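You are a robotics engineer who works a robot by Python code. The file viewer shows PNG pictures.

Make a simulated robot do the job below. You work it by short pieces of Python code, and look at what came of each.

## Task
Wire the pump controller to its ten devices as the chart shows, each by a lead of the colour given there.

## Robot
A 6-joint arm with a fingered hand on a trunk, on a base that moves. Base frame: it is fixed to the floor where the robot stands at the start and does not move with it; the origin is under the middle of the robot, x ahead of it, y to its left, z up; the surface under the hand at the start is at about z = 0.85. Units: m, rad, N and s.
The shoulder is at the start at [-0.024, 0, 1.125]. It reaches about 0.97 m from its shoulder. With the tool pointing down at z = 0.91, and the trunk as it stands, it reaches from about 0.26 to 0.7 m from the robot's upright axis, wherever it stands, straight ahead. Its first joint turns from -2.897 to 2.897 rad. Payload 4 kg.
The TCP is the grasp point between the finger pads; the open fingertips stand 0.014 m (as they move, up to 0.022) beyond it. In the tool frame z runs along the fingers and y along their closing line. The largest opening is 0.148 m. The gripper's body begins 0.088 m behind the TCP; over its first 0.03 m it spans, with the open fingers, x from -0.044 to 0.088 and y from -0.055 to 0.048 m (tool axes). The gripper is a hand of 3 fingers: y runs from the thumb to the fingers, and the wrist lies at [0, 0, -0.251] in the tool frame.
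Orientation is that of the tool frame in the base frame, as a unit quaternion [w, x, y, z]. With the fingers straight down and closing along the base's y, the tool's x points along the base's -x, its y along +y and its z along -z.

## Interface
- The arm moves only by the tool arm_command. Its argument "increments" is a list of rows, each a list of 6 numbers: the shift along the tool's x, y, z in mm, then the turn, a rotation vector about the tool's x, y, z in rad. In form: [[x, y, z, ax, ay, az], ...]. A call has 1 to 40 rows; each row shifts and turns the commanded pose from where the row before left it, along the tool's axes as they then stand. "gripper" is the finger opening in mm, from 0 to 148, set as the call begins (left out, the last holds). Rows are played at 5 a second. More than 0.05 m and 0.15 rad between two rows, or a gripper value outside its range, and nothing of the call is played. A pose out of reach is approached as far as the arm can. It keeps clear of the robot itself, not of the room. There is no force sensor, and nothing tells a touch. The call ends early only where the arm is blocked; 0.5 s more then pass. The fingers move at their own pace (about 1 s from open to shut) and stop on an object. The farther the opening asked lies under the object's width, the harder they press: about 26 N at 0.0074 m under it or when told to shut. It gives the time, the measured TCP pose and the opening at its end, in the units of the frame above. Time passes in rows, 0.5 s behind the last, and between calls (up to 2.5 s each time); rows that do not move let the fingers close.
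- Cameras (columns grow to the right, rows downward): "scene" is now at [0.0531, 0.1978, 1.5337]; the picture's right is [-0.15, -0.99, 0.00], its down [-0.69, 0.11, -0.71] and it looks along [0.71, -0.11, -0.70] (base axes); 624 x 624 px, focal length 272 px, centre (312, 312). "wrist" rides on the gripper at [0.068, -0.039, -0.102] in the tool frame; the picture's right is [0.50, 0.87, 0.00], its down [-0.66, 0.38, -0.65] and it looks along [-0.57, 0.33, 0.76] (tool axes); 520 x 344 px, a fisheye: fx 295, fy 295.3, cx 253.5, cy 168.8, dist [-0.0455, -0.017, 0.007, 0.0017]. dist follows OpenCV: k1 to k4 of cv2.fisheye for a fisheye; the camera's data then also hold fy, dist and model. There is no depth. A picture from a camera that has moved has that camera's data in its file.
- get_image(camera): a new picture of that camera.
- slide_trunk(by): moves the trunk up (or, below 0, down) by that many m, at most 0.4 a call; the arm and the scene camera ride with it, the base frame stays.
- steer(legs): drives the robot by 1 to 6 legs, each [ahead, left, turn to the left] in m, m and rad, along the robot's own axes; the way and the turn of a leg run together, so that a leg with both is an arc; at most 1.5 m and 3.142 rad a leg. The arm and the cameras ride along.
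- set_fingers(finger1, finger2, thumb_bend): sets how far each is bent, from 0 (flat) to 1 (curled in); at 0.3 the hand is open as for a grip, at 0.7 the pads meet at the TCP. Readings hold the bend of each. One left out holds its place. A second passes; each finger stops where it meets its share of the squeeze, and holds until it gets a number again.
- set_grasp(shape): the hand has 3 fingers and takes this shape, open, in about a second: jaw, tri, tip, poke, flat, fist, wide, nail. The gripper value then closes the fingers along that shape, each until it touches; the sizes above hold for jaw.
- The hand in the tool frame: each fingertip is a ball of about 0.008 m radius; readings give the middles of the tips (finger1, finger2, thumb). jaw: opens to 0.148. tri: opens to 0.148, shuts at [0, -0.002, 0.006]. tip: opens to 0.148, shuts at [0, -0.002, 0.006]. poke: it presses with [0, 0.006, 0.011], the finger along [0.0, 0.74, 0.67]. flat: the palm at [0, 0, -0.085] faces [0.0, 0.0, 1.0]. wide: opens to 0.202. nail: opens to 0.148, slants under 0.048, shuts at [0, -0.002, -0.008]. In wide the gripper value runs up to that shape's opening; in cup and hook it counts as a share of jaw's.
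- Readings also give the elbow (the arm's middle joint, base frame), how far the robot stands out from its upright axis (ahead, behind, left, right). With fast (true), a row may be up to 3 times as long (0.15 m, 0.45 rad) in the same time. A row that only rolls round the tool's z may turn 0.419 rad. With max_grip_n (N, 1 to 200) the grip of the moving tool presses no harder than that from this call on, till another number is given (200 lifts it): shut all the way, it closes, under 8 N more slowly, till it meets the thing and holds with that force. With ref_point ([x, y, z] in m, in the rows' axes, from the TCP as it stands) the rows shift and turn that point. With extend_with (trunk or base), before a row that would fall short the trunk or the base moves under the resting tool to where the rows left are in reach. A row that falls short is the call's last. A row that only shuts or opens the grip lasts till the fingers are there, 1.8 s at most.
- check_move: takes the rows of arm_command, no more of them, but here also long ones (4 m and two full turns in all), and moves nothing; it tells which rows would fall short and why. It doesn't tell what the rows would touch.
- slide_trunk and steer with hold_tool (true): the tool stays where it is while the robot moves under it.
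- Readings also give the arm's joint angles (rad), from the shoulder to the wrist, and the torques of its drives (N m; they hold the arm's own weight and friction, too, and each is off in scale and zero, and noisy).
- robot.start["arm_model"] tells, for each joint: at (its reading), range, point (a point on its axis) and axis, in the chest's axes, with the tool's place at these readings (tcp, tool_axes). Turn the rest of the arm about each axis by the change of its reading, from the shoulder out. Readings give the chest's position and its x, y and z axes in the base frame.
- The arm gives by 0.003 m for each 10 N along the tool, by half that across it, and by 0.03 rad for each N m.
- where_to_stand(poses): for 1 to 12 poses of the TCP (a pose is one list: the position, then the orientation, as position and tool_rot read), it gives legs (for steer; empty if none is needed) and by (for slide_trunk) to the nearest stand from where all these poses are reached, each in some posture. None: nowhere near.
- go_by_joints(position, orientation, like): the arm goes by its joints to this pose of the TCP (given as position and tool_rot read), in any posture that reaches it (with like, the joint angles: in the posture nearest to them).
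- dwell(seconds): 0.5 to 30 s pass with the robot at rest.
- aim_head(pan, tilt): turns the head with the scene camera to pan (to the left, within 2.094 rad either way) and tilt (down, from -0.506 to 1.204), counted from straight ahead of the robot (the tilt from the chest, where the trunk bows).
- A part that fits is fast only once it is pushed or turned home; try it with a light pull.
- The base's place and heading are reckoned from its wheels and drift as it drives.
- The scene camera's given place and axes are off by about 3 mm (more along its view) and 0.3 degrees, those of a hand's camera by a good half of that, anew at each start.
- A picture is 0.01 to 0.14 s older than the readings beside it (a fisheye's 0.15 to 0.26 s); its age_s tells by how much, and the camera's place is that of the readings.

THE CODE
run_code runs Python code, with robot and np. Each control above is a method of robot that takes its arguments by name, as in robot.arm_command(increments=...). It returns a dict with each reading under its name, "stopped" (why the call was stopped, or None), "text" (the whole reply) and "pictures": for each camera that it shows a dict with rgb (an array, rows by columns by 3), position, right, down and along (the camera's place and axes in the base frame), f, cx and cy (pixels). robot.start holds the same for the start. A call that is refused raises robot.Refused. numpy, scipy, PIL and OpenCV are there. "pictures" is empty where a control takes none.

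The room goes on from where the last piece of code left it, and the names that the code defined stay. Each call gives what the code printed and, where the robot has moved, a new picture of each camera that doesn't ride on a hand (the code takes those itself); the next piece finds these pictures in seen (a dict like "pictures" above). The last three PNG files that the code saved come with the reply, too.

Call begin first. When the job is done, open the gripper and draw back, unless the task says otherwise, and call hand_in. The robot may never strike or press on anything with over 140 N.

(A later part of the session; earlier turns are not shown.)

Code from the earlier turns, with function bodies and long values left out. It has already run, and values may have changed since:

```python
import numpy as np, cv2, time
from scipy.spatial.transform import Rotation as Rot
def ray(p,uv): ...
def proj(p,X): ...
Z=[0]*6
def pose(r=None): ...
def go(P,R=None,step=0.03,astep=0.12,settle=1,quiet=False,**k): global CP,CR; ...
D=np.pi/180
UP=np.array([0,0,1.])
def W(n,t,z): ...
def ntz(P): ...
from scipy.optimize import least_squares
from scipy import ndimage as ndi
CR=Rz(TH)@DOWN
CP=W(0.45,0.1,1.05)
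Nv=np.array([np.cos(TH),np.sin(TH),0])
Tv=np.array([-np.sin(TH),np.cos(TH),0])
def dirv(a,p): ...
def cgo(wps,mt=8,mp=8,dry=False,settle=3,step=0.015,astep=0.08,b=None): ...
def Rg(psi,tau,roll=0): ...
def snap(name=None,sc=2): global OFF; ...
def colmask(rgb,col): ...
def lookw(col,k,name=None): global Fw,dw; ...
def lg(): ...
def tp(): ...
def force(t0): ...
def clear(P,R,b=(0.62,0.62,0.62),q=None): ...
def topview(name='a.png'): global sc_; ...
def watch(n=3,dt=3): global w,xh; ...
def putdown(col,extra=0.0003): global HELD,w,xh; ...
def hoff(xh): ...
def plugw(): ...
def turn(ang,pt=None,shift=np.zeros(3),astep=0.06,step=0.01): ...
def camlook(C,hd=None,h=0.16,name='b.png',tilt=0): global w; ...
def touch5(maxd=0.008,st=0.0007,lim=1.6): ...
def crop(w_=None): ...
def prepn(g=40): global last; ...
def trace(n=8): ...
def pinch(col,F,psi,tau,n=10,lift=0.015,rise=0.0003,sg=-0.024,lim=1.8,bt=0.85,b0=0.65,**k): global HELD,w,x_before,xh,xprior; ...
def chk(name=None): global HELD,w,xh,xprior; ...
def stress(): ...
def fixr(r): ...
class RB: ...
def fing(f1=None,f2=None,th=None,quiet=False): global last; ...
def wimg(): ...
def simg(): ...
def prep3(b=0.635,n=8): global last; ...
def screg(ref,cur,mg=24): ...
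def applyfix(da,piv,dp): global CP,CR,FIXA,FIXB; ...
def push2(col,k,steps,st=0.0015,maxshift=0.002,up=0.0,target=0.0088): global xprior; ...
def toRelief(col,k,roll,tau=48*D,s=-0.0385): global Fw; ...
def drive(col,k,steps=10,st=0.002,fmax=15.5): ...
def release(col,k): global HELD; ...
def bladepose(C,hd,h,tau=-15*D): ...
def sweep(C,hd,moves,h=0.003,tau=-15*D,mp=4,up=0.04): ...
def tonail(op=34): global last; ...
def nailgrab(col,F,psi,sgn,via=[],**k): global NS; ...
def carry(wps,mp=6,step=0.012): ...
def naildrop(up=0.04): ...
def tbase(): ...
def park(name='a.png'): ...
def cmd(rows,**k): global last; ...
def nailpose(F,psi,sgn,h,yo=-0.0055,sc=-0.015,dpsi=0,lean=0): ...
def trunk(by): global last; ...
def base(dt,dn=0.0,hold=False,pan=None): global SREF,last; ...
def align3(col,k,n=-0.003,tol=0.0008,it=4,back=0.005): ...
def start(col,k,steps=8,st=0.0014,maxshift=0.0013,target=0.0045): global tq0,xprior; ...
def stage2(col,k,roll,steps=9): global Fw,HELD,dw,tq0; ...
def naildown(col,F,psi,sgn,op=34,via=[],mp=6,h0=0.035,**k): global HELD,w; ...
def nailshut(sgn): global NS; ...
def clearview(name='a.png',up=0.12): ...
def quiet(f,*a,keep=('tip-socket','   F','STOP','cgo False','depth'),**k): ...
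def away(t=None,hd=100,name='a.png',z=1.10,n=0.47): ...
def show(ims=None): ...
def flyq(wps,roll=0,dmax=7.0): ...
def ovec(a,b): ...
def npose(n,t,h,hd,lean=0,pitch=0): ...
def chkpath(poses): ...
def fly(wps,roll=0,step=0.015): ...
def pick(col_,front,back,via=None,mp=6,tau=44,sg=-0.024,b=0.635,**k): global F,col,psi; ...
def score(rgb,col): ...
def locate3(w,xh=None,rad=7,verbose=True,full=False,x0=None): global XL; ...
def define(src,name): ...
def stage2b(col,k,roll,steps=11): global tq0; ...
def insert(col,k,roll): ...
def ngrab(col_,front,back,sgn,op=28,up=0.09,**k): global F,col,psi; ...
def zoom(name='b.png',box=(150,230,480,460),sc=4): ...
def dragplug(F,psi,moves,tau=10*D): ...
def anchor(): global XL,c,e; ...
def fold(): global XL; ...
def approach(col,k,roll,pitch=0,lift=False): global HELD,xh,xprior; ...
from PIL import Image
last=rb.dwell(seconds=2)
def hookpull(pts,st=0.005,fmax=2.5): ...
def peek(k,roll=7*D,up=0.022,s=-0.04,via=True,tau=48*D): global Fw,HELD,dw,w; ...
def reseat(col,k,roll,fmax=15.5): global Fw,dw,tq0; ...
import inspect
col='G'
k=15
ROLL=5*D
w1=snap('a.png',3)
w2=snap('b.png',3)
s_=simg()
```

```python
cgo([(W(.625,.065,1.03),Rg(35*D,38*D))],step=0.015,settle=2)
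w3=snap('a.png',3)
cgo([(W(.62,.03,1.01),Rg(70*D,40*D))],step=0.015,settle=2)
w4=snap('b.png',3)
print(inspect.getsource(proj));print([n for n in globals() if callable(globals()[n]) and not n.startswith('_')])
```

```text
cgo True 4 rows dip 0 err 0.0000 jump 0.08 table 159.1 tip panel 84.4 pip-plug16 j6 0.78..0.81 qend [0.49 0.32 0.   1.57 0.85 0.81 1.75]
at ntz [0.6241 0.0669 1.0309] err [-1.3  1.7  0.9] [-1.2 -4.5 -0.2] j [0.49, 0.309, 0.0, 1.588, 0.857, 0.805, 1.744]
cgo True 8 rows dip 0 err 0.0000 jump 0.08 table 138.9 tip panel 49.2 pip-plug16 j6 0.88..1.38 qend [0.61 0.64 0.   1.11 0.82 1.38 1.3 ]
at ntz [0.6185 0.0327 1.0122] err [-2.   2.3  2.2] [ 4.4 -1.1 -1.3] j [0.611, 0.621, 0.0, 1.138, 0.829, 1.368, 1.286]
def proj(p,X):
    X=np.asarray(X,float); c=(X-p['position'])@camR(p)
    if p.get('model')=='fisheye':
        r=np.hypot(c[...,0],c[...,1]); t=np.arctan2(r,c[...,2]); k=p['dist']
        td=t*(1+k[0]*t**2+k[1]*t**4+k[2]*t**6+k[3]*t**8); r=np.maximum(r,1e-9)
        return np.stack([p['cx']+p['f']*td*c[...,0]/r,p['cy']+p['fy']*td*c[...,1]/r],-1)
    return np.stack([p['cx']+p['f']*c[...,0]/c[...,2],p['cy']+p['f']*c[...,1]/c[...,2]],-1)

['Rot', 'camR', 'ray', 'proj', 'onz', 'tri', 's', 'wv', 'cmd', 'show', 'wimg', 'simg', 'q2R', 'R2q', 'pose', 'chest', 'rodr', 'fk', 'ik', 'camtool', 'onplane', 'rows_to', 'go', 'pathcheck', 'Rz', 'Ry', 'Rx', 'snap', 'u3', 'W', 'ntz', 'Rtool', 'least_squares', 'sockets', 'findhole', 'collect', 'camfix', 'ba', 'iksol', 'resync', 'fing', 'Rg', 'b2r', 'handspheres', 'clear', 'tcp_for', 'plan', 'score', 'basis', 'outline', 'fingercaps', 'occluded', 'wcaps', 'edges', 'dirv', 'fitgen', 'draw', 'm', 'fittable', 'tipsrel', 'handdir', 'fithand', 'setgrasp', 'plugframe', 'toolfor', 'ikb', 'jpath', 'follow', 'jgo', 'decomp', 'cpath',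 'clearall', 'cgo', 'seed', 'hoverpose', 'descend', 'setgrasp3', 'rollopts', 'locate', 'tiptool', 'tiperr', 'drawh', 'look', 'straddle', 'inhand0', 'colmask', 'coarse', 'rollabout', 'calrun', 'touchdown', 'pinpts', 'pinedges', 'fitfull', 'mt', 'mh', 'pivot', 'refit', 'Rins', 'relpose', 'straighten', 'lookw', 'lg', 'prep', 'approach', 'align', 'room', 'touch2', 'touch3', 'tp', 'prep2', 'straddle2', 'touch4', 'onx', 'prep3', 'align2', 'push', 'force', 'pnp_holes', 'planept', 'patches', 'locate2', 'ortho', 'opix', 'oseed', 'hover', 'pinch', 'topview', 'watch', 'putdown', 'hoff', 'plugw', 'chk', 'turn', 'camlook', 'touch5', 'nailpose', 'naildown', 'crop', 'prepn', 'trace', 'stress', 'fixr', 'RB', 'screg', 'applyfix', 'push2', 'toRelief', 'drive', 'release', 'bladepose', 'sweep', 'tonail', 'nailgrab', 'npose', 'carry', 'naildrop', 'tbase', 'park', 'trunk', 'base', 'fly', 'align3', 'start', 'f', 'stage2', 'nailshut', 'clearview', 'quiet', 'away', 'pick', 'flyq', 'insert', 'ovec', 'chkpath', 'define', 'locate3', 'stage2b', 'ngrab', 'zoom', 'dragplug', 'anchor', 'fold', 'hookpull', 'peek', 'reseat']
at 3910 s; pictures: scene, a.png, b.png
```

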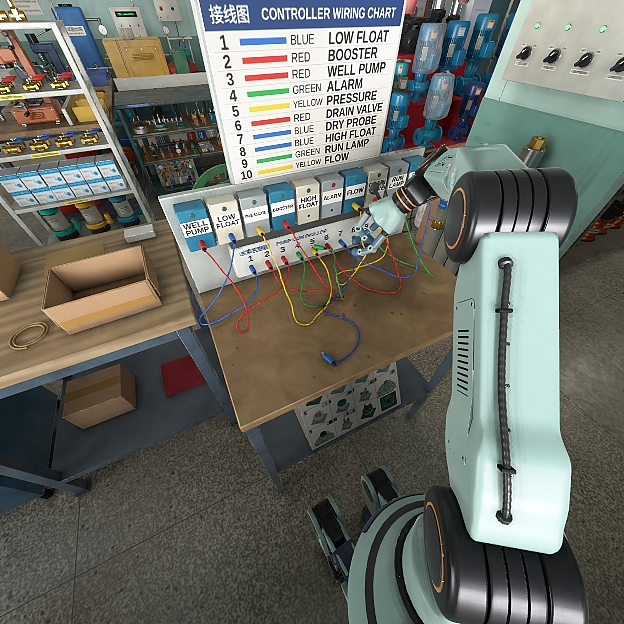

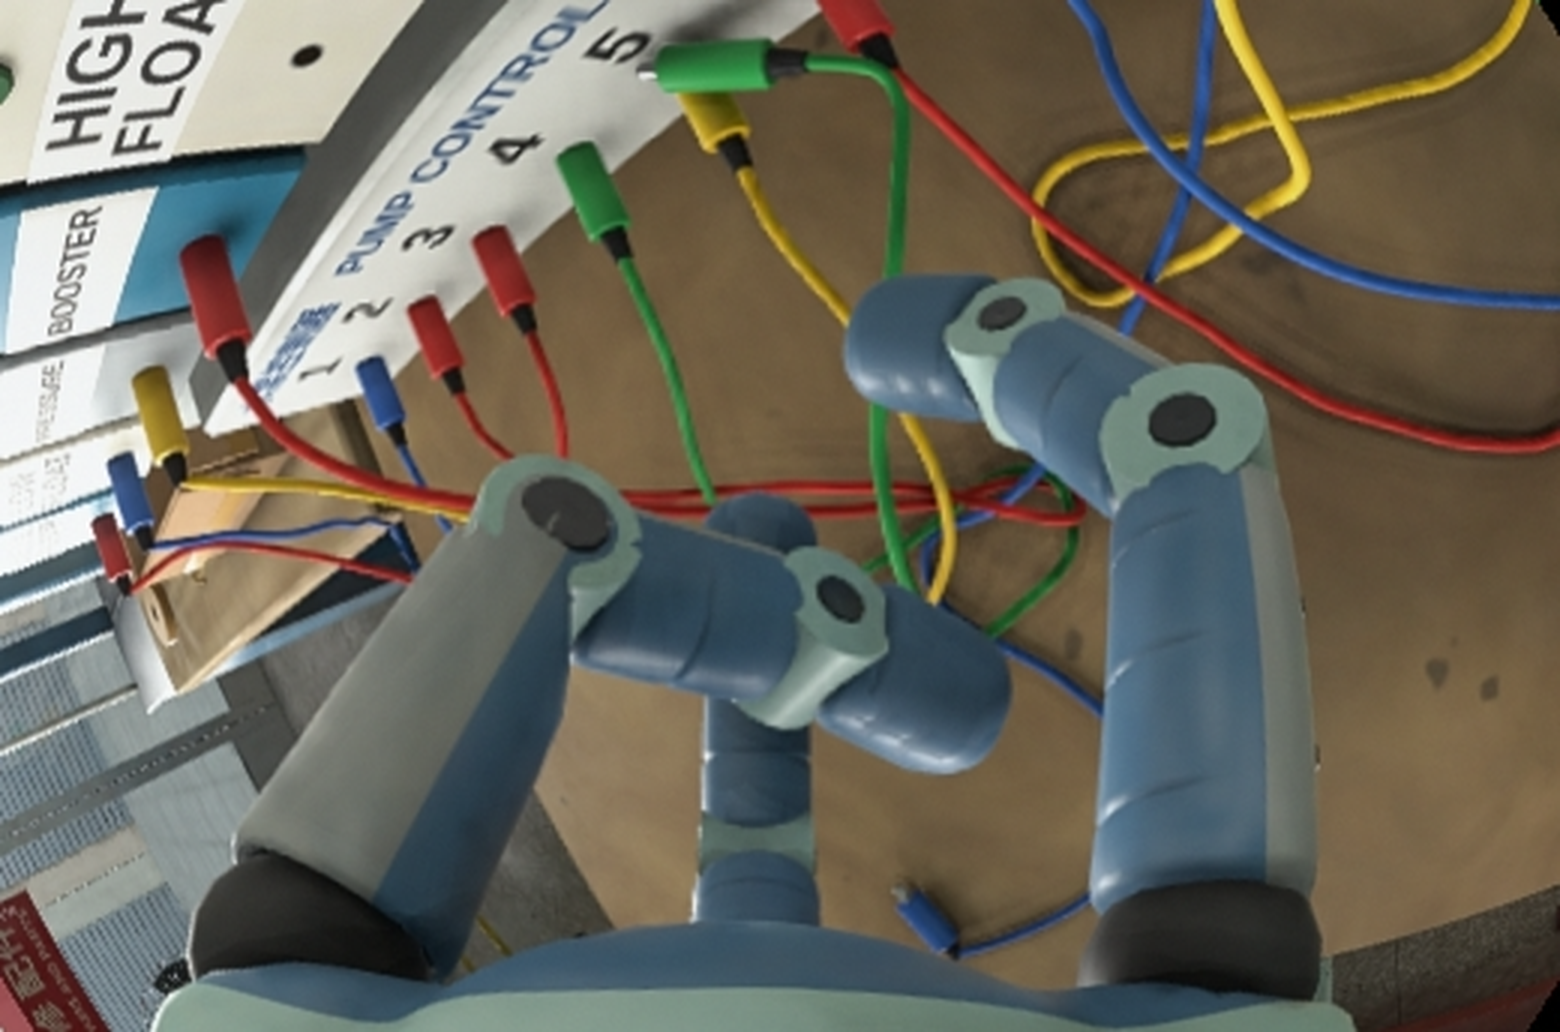

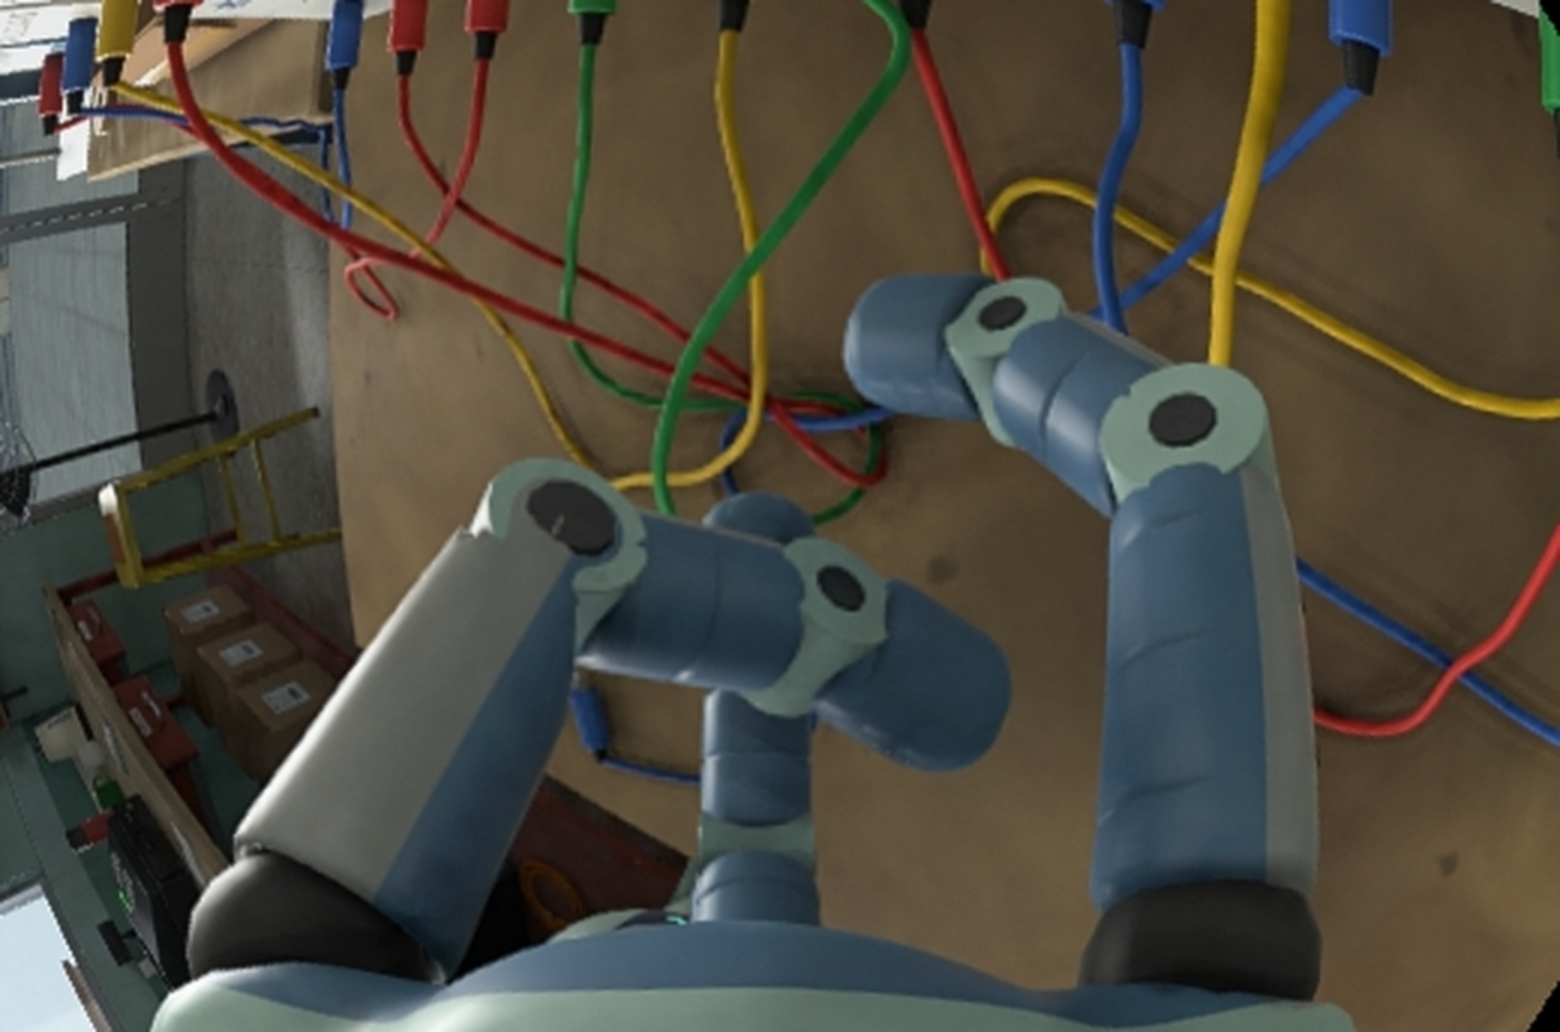

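```python
def poly(pts,n=30):
    p=(np.array(pts,float)+0.5)/3-0.5;return np.vstack([np.linspace(a,b,n) for a,b in zip(p[:-1],p[1:])])
L4=poly([(870,0),(897,20),(902,45),(880,85),(820,172),(750,268),(700,340),(670,400),(660,470),(668,515)])
L2=poly([(900,0),(975,0),(995,25),(1005,100),(1012,200),(1014,275)])
L1=poly([(1032,455),(1043,530),(1065,620),(1085,670),(1105,705)])
def tripts(wa,pts,others,rg=(0.08,0.3)):
    out=[]
    for p_ in pts:
        u=(np.array(p_,float)+0.5)/3-0.5;d=ray(wa,*u) if ray.__code__.co_argcount==3 else ray(wa,u);d=d/np.linalg.norm(d)
        ds=np.arange(*rg,0.0005);X=wa['position']+ds[:,None]*d;res=[]
        for wb,L in others:
            uv=proj(wb,X);er=np.linalg.norm(uv[:,None]-L[None],axis=2).min(1);i=er.argmin();res.append((np.round(ntz(X[i]),4).tolist(),round(float(er[i]),1)))
        print(p_,res)
tripts(w3,[(850,63),(885,72),(900,100),(900,170),(893,260),(878,430),(885,510),(905,580)],[(w4,L4),(w2,L2),(w1,L1)])
```

```text
(850, 63) [([0.7007, 0.0562, 0.9411], 0.0), ([0.7181, 0.0701, 0.8997], 0.1), ([0.6543, 0.0191, 1.0517], 55.5)]
(885, 72) [([0.694, 0.0498, 0.9403], 0.1), ([0.7026, 0.0566, 0.9179], 0.1), ([0.6488, 0.0143, 1.0581], 50.6)]
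(900, 100) [([0.6823, 0.0469, 0.9507], 0.0), ([0.6886, 0.0526, 0.932], 0.2), ([0.6493, 0.0177, 1.0471], 43.3)]
(900, 170) [([0.6674, 0.0543, 0.953], 0.1), ([0.6714, 0.0596, 0.9379], 0.2), ([0.656, 0.0394, 0.9961], 25.9)]
(893, 260) [([0.6514, 0.0683, 0.9471], 0.1), ([0.652, 0.0698, 0.9435], 0.4), ([0.6509, 0.0671, 0.9499], 1.0)]
(878, 430) [([0.6173, 0.0903, 0.9486], 0.1), ([0.6176, 0.0778, 0.972], 10.0), ([0.6174, 0.0863, 0.9561], 0.1)]
(885, 510) [([0.5993, 0.096, 0.9517], 0.1), ([0.6045, 0.0688, 0.9992], 32.1), ([0.6006, 0.0893, 0.9634], 0.0)]
(905, 580) [([0.5802, 0.1028, 0.9452], 0.1), ([0.5945, 0.0621, 1.0144], 53.5), ([0.5866, 0.0845, 0.9762], 0.0)]
at 3910 s; pictures: none, as the robot has not moved
```

```python
cgo([(W(.56,.05,1.06),Rg(80*D,20*D)),(W(.52,.06,1.08),Rg(110*D,0))],step=0.02,astep=0.12,settle=0)
tonail(26)
Cg=W(.664,.057,.951)
def airpose(C,hd,lean,h=0):
    R=Rot.from_rotvec(-Tv*lean*D).as_matrix()@Rg(hd*D,0);return C-R@np.array([0,-0.0045,-0.0065+h]),R
print(cgo([(W(.52,.06,1.08),Rg(180*D,0)),(W(.54,.06,1.06),Rg(245*D,0)),airpose(Cg,245,18,0.06),airpose(Cg,245,18,0.0)],step=0.02,astep=0.12,b=(0.6,0.6,0.6),dry=True))
cgo([(W(.52,.06,1.08),Rg(180*D,0)),(W(.54,.06,1.06),Rg(245*D,0)),airpose(Cg,245,18,0.045)],step=0.02,astep=0.12,b=(0.6,0.6,0.6))
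w5=snap('b.png',3)
print(np.round(proj(w5,np.array([W(.682,.047,.951),Cg,W(.651,.068,.947),W(.617,.088,.952)]))*3+1))
```

```text
cgo True 11 rows dip 0 err 0.0000 jump 0.08 table 149.2 tip panel 55.8 pip-plug16 j6 1.38..1.43 qend [0.37 0.28 0.   1.31 0.07 1.38 1.05]
at ntz [0.5175 0.0632 1.0818] err [-3.1  2.6  1.8] [0.  0.  3.2] j [0.367, 0.265, 0.0, 1.332, 0.065, 1.372, 1.049]
cgo False 32 rows dip 0 err 0.0000 jump 0.11 table 88.2 dip panel 0.4 tip-plug5 j6 0.86..1.38 qend [ 0.31  0.57  0.    1.25  0.19  0.86 -1.33]
False
cgo True 28 rows dip 0 err 0.0000 jump 0.11 table 131.0 dip panel 35.6 pip j6 0.92..1.38 qend [ 0.32  0.49  0.    1.26  0.19  0.92 -1.33]
at ntz [0.653  0.0635 0.9892] err [-2.2  2.5  0.8] [ 1.3 -2.5 -3. ] j [0.319, 0.478, 0.0, 1.285, 0.19, 0.908, -1.328]
[[686. 383.]
 [723. 316.]
 [776. 243.]
 [893.  87.]]
at 3923 s; pictures: scene, b.png
```

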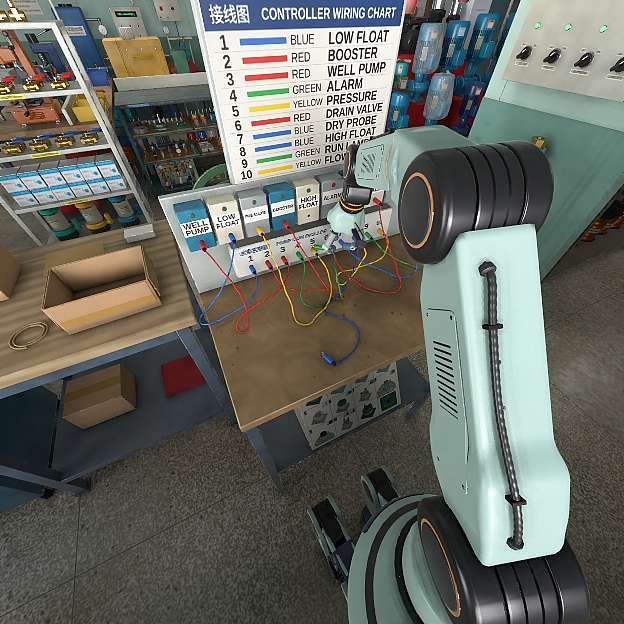

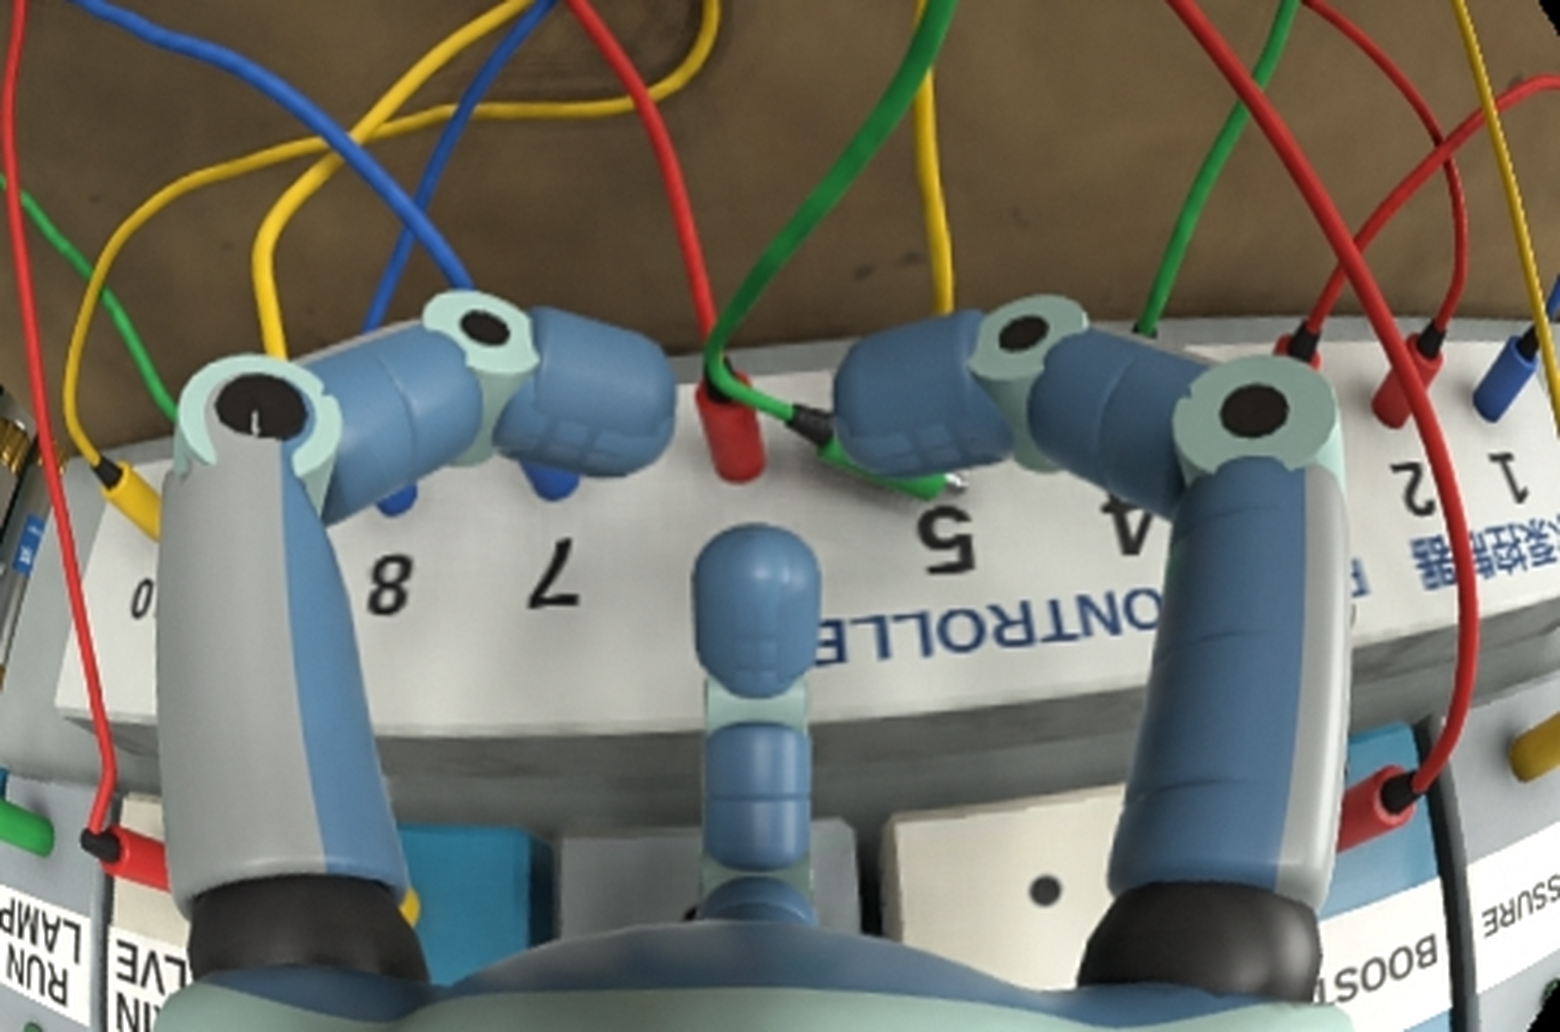

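```python
L3=poly([(805,62),(850,63),(885,72),(900,100),(900,170),(893,260),(878,430),(885,510),(905,580)])
tripts(w5,[(790,412),(750,395),(718,372),(718,345),(745,300),(795,238),(850,165),(905,87)],[(w4,L4),(w3,L3),(w2,L2)])
```

```text
(790, 412) [([0.7074, 0.0662, 0.9415], 13.8), ([0.7078, 0.0661, 0.9412], 0.2), ([0.6247, 0.0694, 1.0037], 0.3)]
(750, 395) [([0.7018, 0.0578, 0.94], 0.1), ([0.7022, 0.0577, 0.9396], 0.2), ([0.6967, 0.0582, 0.944], 0.1)]
(718, 372) [([0.6958, 0.0515, 0.9374], 0.1), ([0.6958, 0.0515, 0.9374], 0.2), ([0.6931, 0.0519, 0.9397], 0.1)]
(718, 345) [([0.6886, 0.0525, 0.9359], 0.1), ([0.6359, 0.0599, 0.9829], 0.1), ([0.6764, 0.0543, 0.9468], 0.0)]
(745, 300) [([0.6821, 0.0593, 0.9296], 0.1), ([0.6974, 0.0578, 0.9146], 0.1), ([0.664, 0.0611, 0.9474], 0.1)]
(795, 238) [([0.6886, 0.071, 0.904], 0.0), ([0.7179, 0.0707, 0.8712], 0.1), ([0.6439, 0.0715, 0.954], 0.0)]
(850, 165) [([0.6874, 0.0869, 0.8784], 0.0), ([0.6178, 0.0797, 0.9697], 0.9), ([0.6284, 0.0808, 0.9558], 0.0)]
(905, 87) [([0.6617, 0.1008, 0.8817], 0.1), ([0.6177, 0.0898, 0.9512], 1.2), ([0.6269, 0.0921, 0.9365], 5.2)]
at 3923 s; pictures: none, as the robot has not moved
```

```python
Cg=W(.657,.064,.951);P,R=airpose(Cg,245,18,0.035);lat=dirv(65*D,0)
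vs=[]
for a in(-0.02,0.02):
    go(P+a*lat,R,step=0.01,settle=3,quiet=True);vs.append(snap())
def cross(w_,C,d,half=0.012):
    "centre of the green cable on the image line across it at C"
    l=np.cross(UP,d);ss=np.arange(-half,half,0.0001);uv=proj(w_,C+ss[:,None]*l);m_=colmask(w_['rgb'],'G');v=ndi.map_coordinates(m_,[uv[:,1],uv[:,0]],order=1)
    v=np.where(v>0.4*v.max(),v,0);return (uv*v[:,None]).sum(0)/v.sum(),(v>0).sum()*0.1
d=dirv(-25*D,0)
for s_ in(-0.015,0,0.01):
    C=Cg+s_*d
    for it in range(3):
        o=[cross(v,C,d) for v in vs];l=np.cross(UP,d)
        def res(x):
            X=C+x[0]*l+x[1]*UP;r=[]
            for v,(uv,_) in zip(vs,o):
                a,b=proj(v,X),proj(v,X+0.003*d);t_=(b-a)/np.linalg.norm(b-a);r.append(np.cross(t_,uv-a))
            return r
        x=least_squares(res,[0,0],x_scale=0.001).x;C=C+x[0]*l+x[1]*UP
    print(s_,ntz(C),[round(a[1],1) for a in o])
Image.fromarray(np.hstack([v['rgb'] for v in vs])).resize((1820,602),Image.LANCZOS).save('a.png')
```

```text
-0.015 [0.6448 0.0727 0.95  ] [np.float64(5.4), np.float64(4.5)]
0 [0.6577 0.065  0.9474] [np.float64(5.4), np.float64(4.3)]
code381:8: RuntimeWarning: invalid value encountered in divide
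  v=np.where(v>0.4*v.max(),v,0);return (uv*v[:,None]).sum(0)/v.sum(),(v>0).sum()*0.1
Traceback (most recent call last):
  File "code381", line 19, in <module>
    x=least_squares(res,[0,0],x_scale=0.001).x;C=C+x[0]*l+x[1]*UP
      ~~~~~~~~~~~~~^^^^^^^^^^^^^^^^^^^^^^^^^
ValueError: Residuals are not finite in the initial point.
at 3926 s; pictures: scene
```

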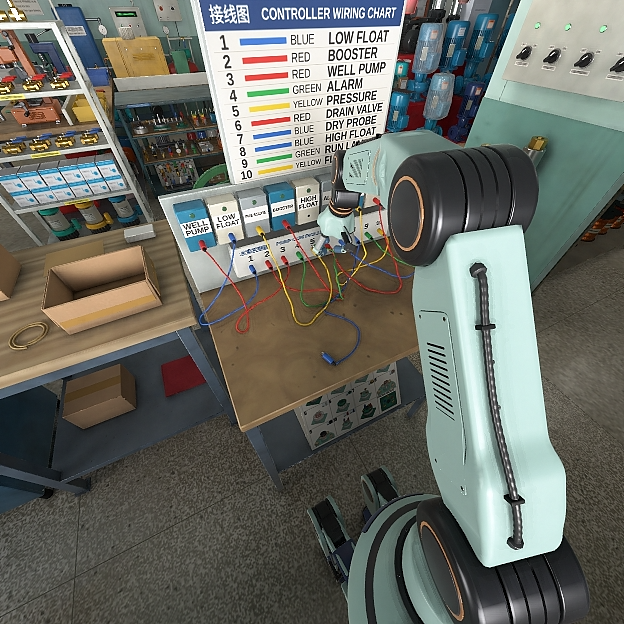

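```python
Cg=W(.6565,.0657,.9477)
cgo([airpose(Cg,246,6,0.03)],step=0.012,astep=0.08,b=(0.66,0.66,0.6),settle=2)
off=CP-pose()[0]
P,R=airpose(Cg,246,6,0.0)
cgo([(P+off,R)],step=0.006,b=(0.66,0.66,0.6),settle=3,mp=3)
w=snap('b.png',3);print(np.round(w['R'].T@(Cg-w['P'])*1000,1),np.round(proj(w,Cg)*3+1),tp())
```

```text
cgo True 3 rows dip 0 err 0.0000 jump 0.12 table 117.5 dip panel 27.2 pip j6 1.01..1.23 qend [ 0.28  0.66  0.    0.97  0.08  1.23 -1.24]
at ntz [0.655  0.0721 0.9724] err [-2.2  2.3  1.1] [ 0.3 -5.7  7.3] j [0.278, 0.637, 0.0, 1.007, 0.086, 1.215, -1.248]
cgo True 6 rows dip 0 err 0.0000 jump 0.03 table 86.6 dip panel 4.2 dip-plug5 j6 1.18..1.23 qend [ 0.28  0.7   0.    0.99  0.08  1.18 -1.25]
at ntz [0.6578 0.0686 0.9409] err [-3.9  1.2  0.4] [ 2.3 -6.1  7.4] j [0.278, 0.672, 0.0, 1.03, 0.087, 1.157, -1.253]
[ 0.2 -2.7 -6.1] [734. 466.] [[18.6, 11.4, -8.0], [-17.8, 11.0, -7.8], [-0.5, -21.0, -8.1]]
at 3929 s; pictures: scene, b.png
```

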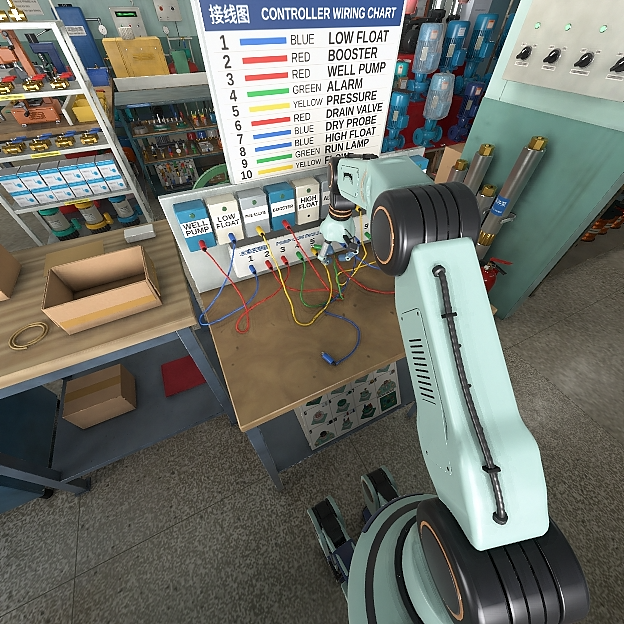

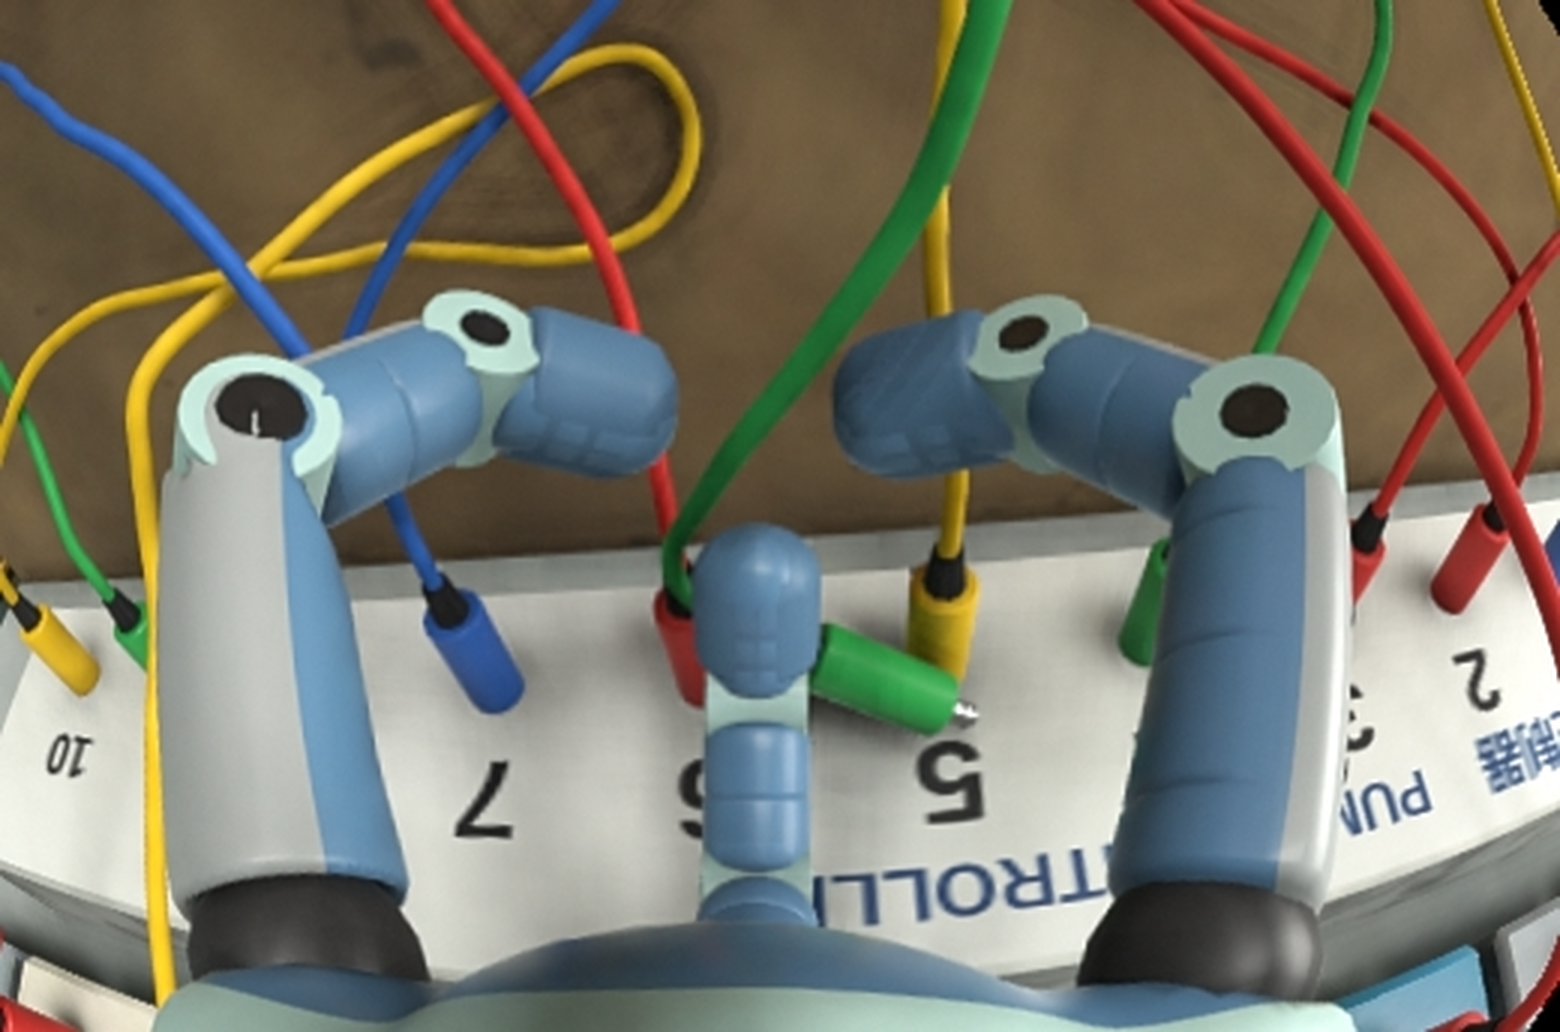

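```python
cmd([Z]*8,gripper=0,max_grip_n=6);lg();print(last['finger_gap'])
w=snap('b.png',3)
```

```text
3931.5 [0.75, 0.74, 0.63] [[4.7, 3.9, -8.2], [-5.3, 3.8, -7.2], [-0.3, -9.2, -6.6]] [0.34, -23.66, 0.47, -7.32, 0.11, -0.09, 0.03]
0.0
at 3932 s; pictures: scene, b.png
```

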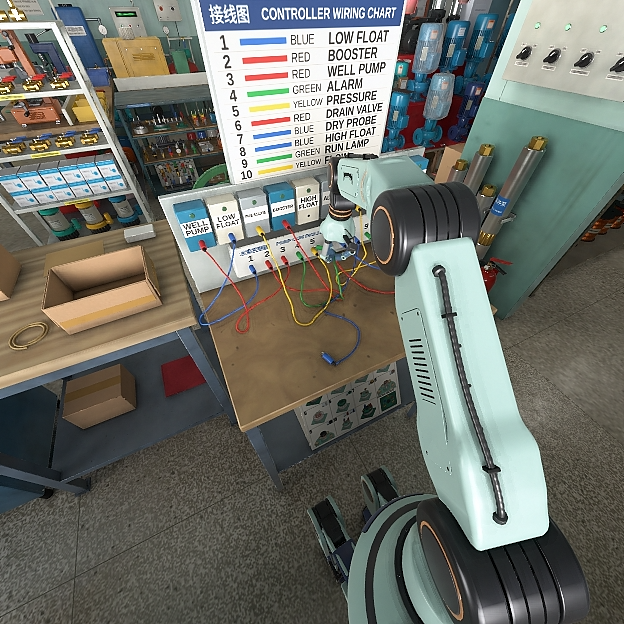

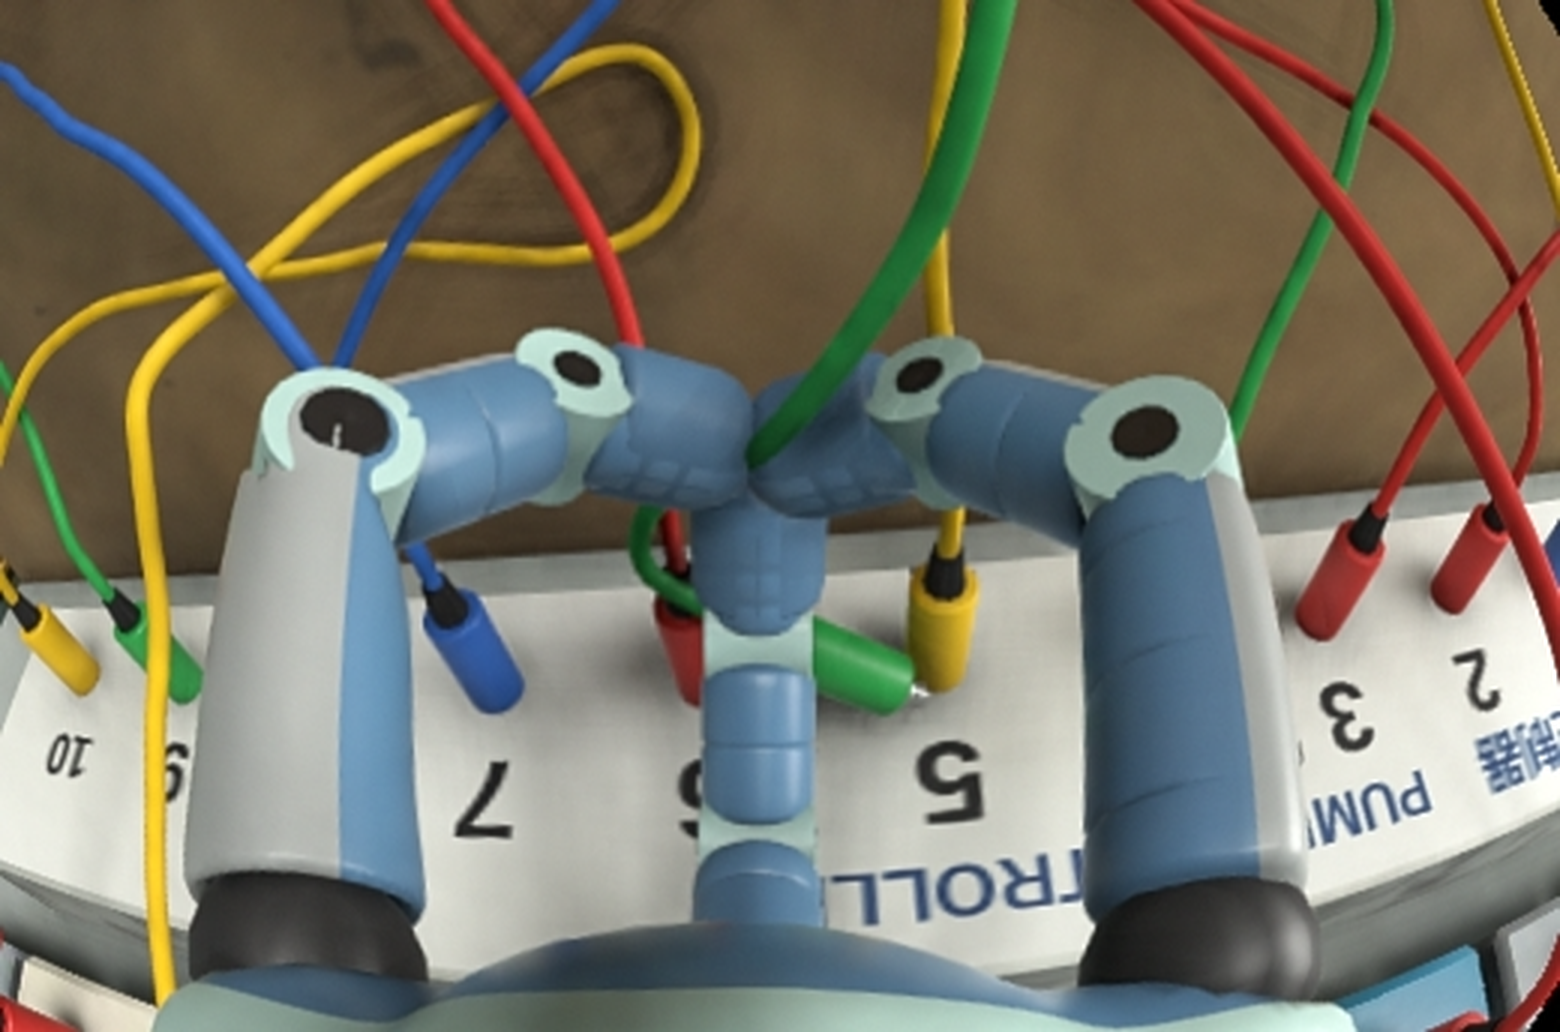

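```python
cmd([Z]*2,max_grip_n=12)
cgo([(W(.655,.068,.975),CR),(W(.64,.065,1.02),CR),(W(.60,.055,1.04),CR)],step=0.008,b=(0.7,0.7,0.6),settle=3,mp=3)
w=snap('a.png',3)
cgo([(W(.53,.035,1.03),Rg(246*D,0)),(W(.475,.015,.99),Rg(246*D,0))],step=0.01,b=(0.7,0.7,0.6),settle=4)
w=snap('b.png',3);s_=simg();Image.fromarray(s_['rgb'][220:380,270:430]).resize((1120,1120),Image.LANCZOS).save('c.png')
```

```text
cgo True 17 rows dip 0 err 0.0000 jump 0.04 table 93.7 dip panel 12.0 dip-plug5 j6 1.19..1.31 qend [ 0.34  0.46  0.    1.14  0.1   1.27 -1.3 ]
at ntz [0.5991 0.058  1.0421] err [-1.5  2.8  2.1] [ 3.7 -0.1  1.7] j [0.339, 0.447, 0.0, 1.155, 0.103, 1.269, -1.307]
cgo True 16 rows dip 0 err 0.0000 jump 0.04 table 137.5 dip panel 91.4 pip-plug16 j6 1.10..1.27 qend [ 0.48  0.28  0.    1.6   0.09  1.1  -1.46]
at ntz [0.4741 0.0165 0.9916] err [-1.2  1.3  1.6] [-1.2 -5.9  3.9] j [0.478, 0.267, 0.0, 1.611, 0.096, 1.1, -1.464]
at 3940 s; pictures: scene, a.png, b.png, c.png
```

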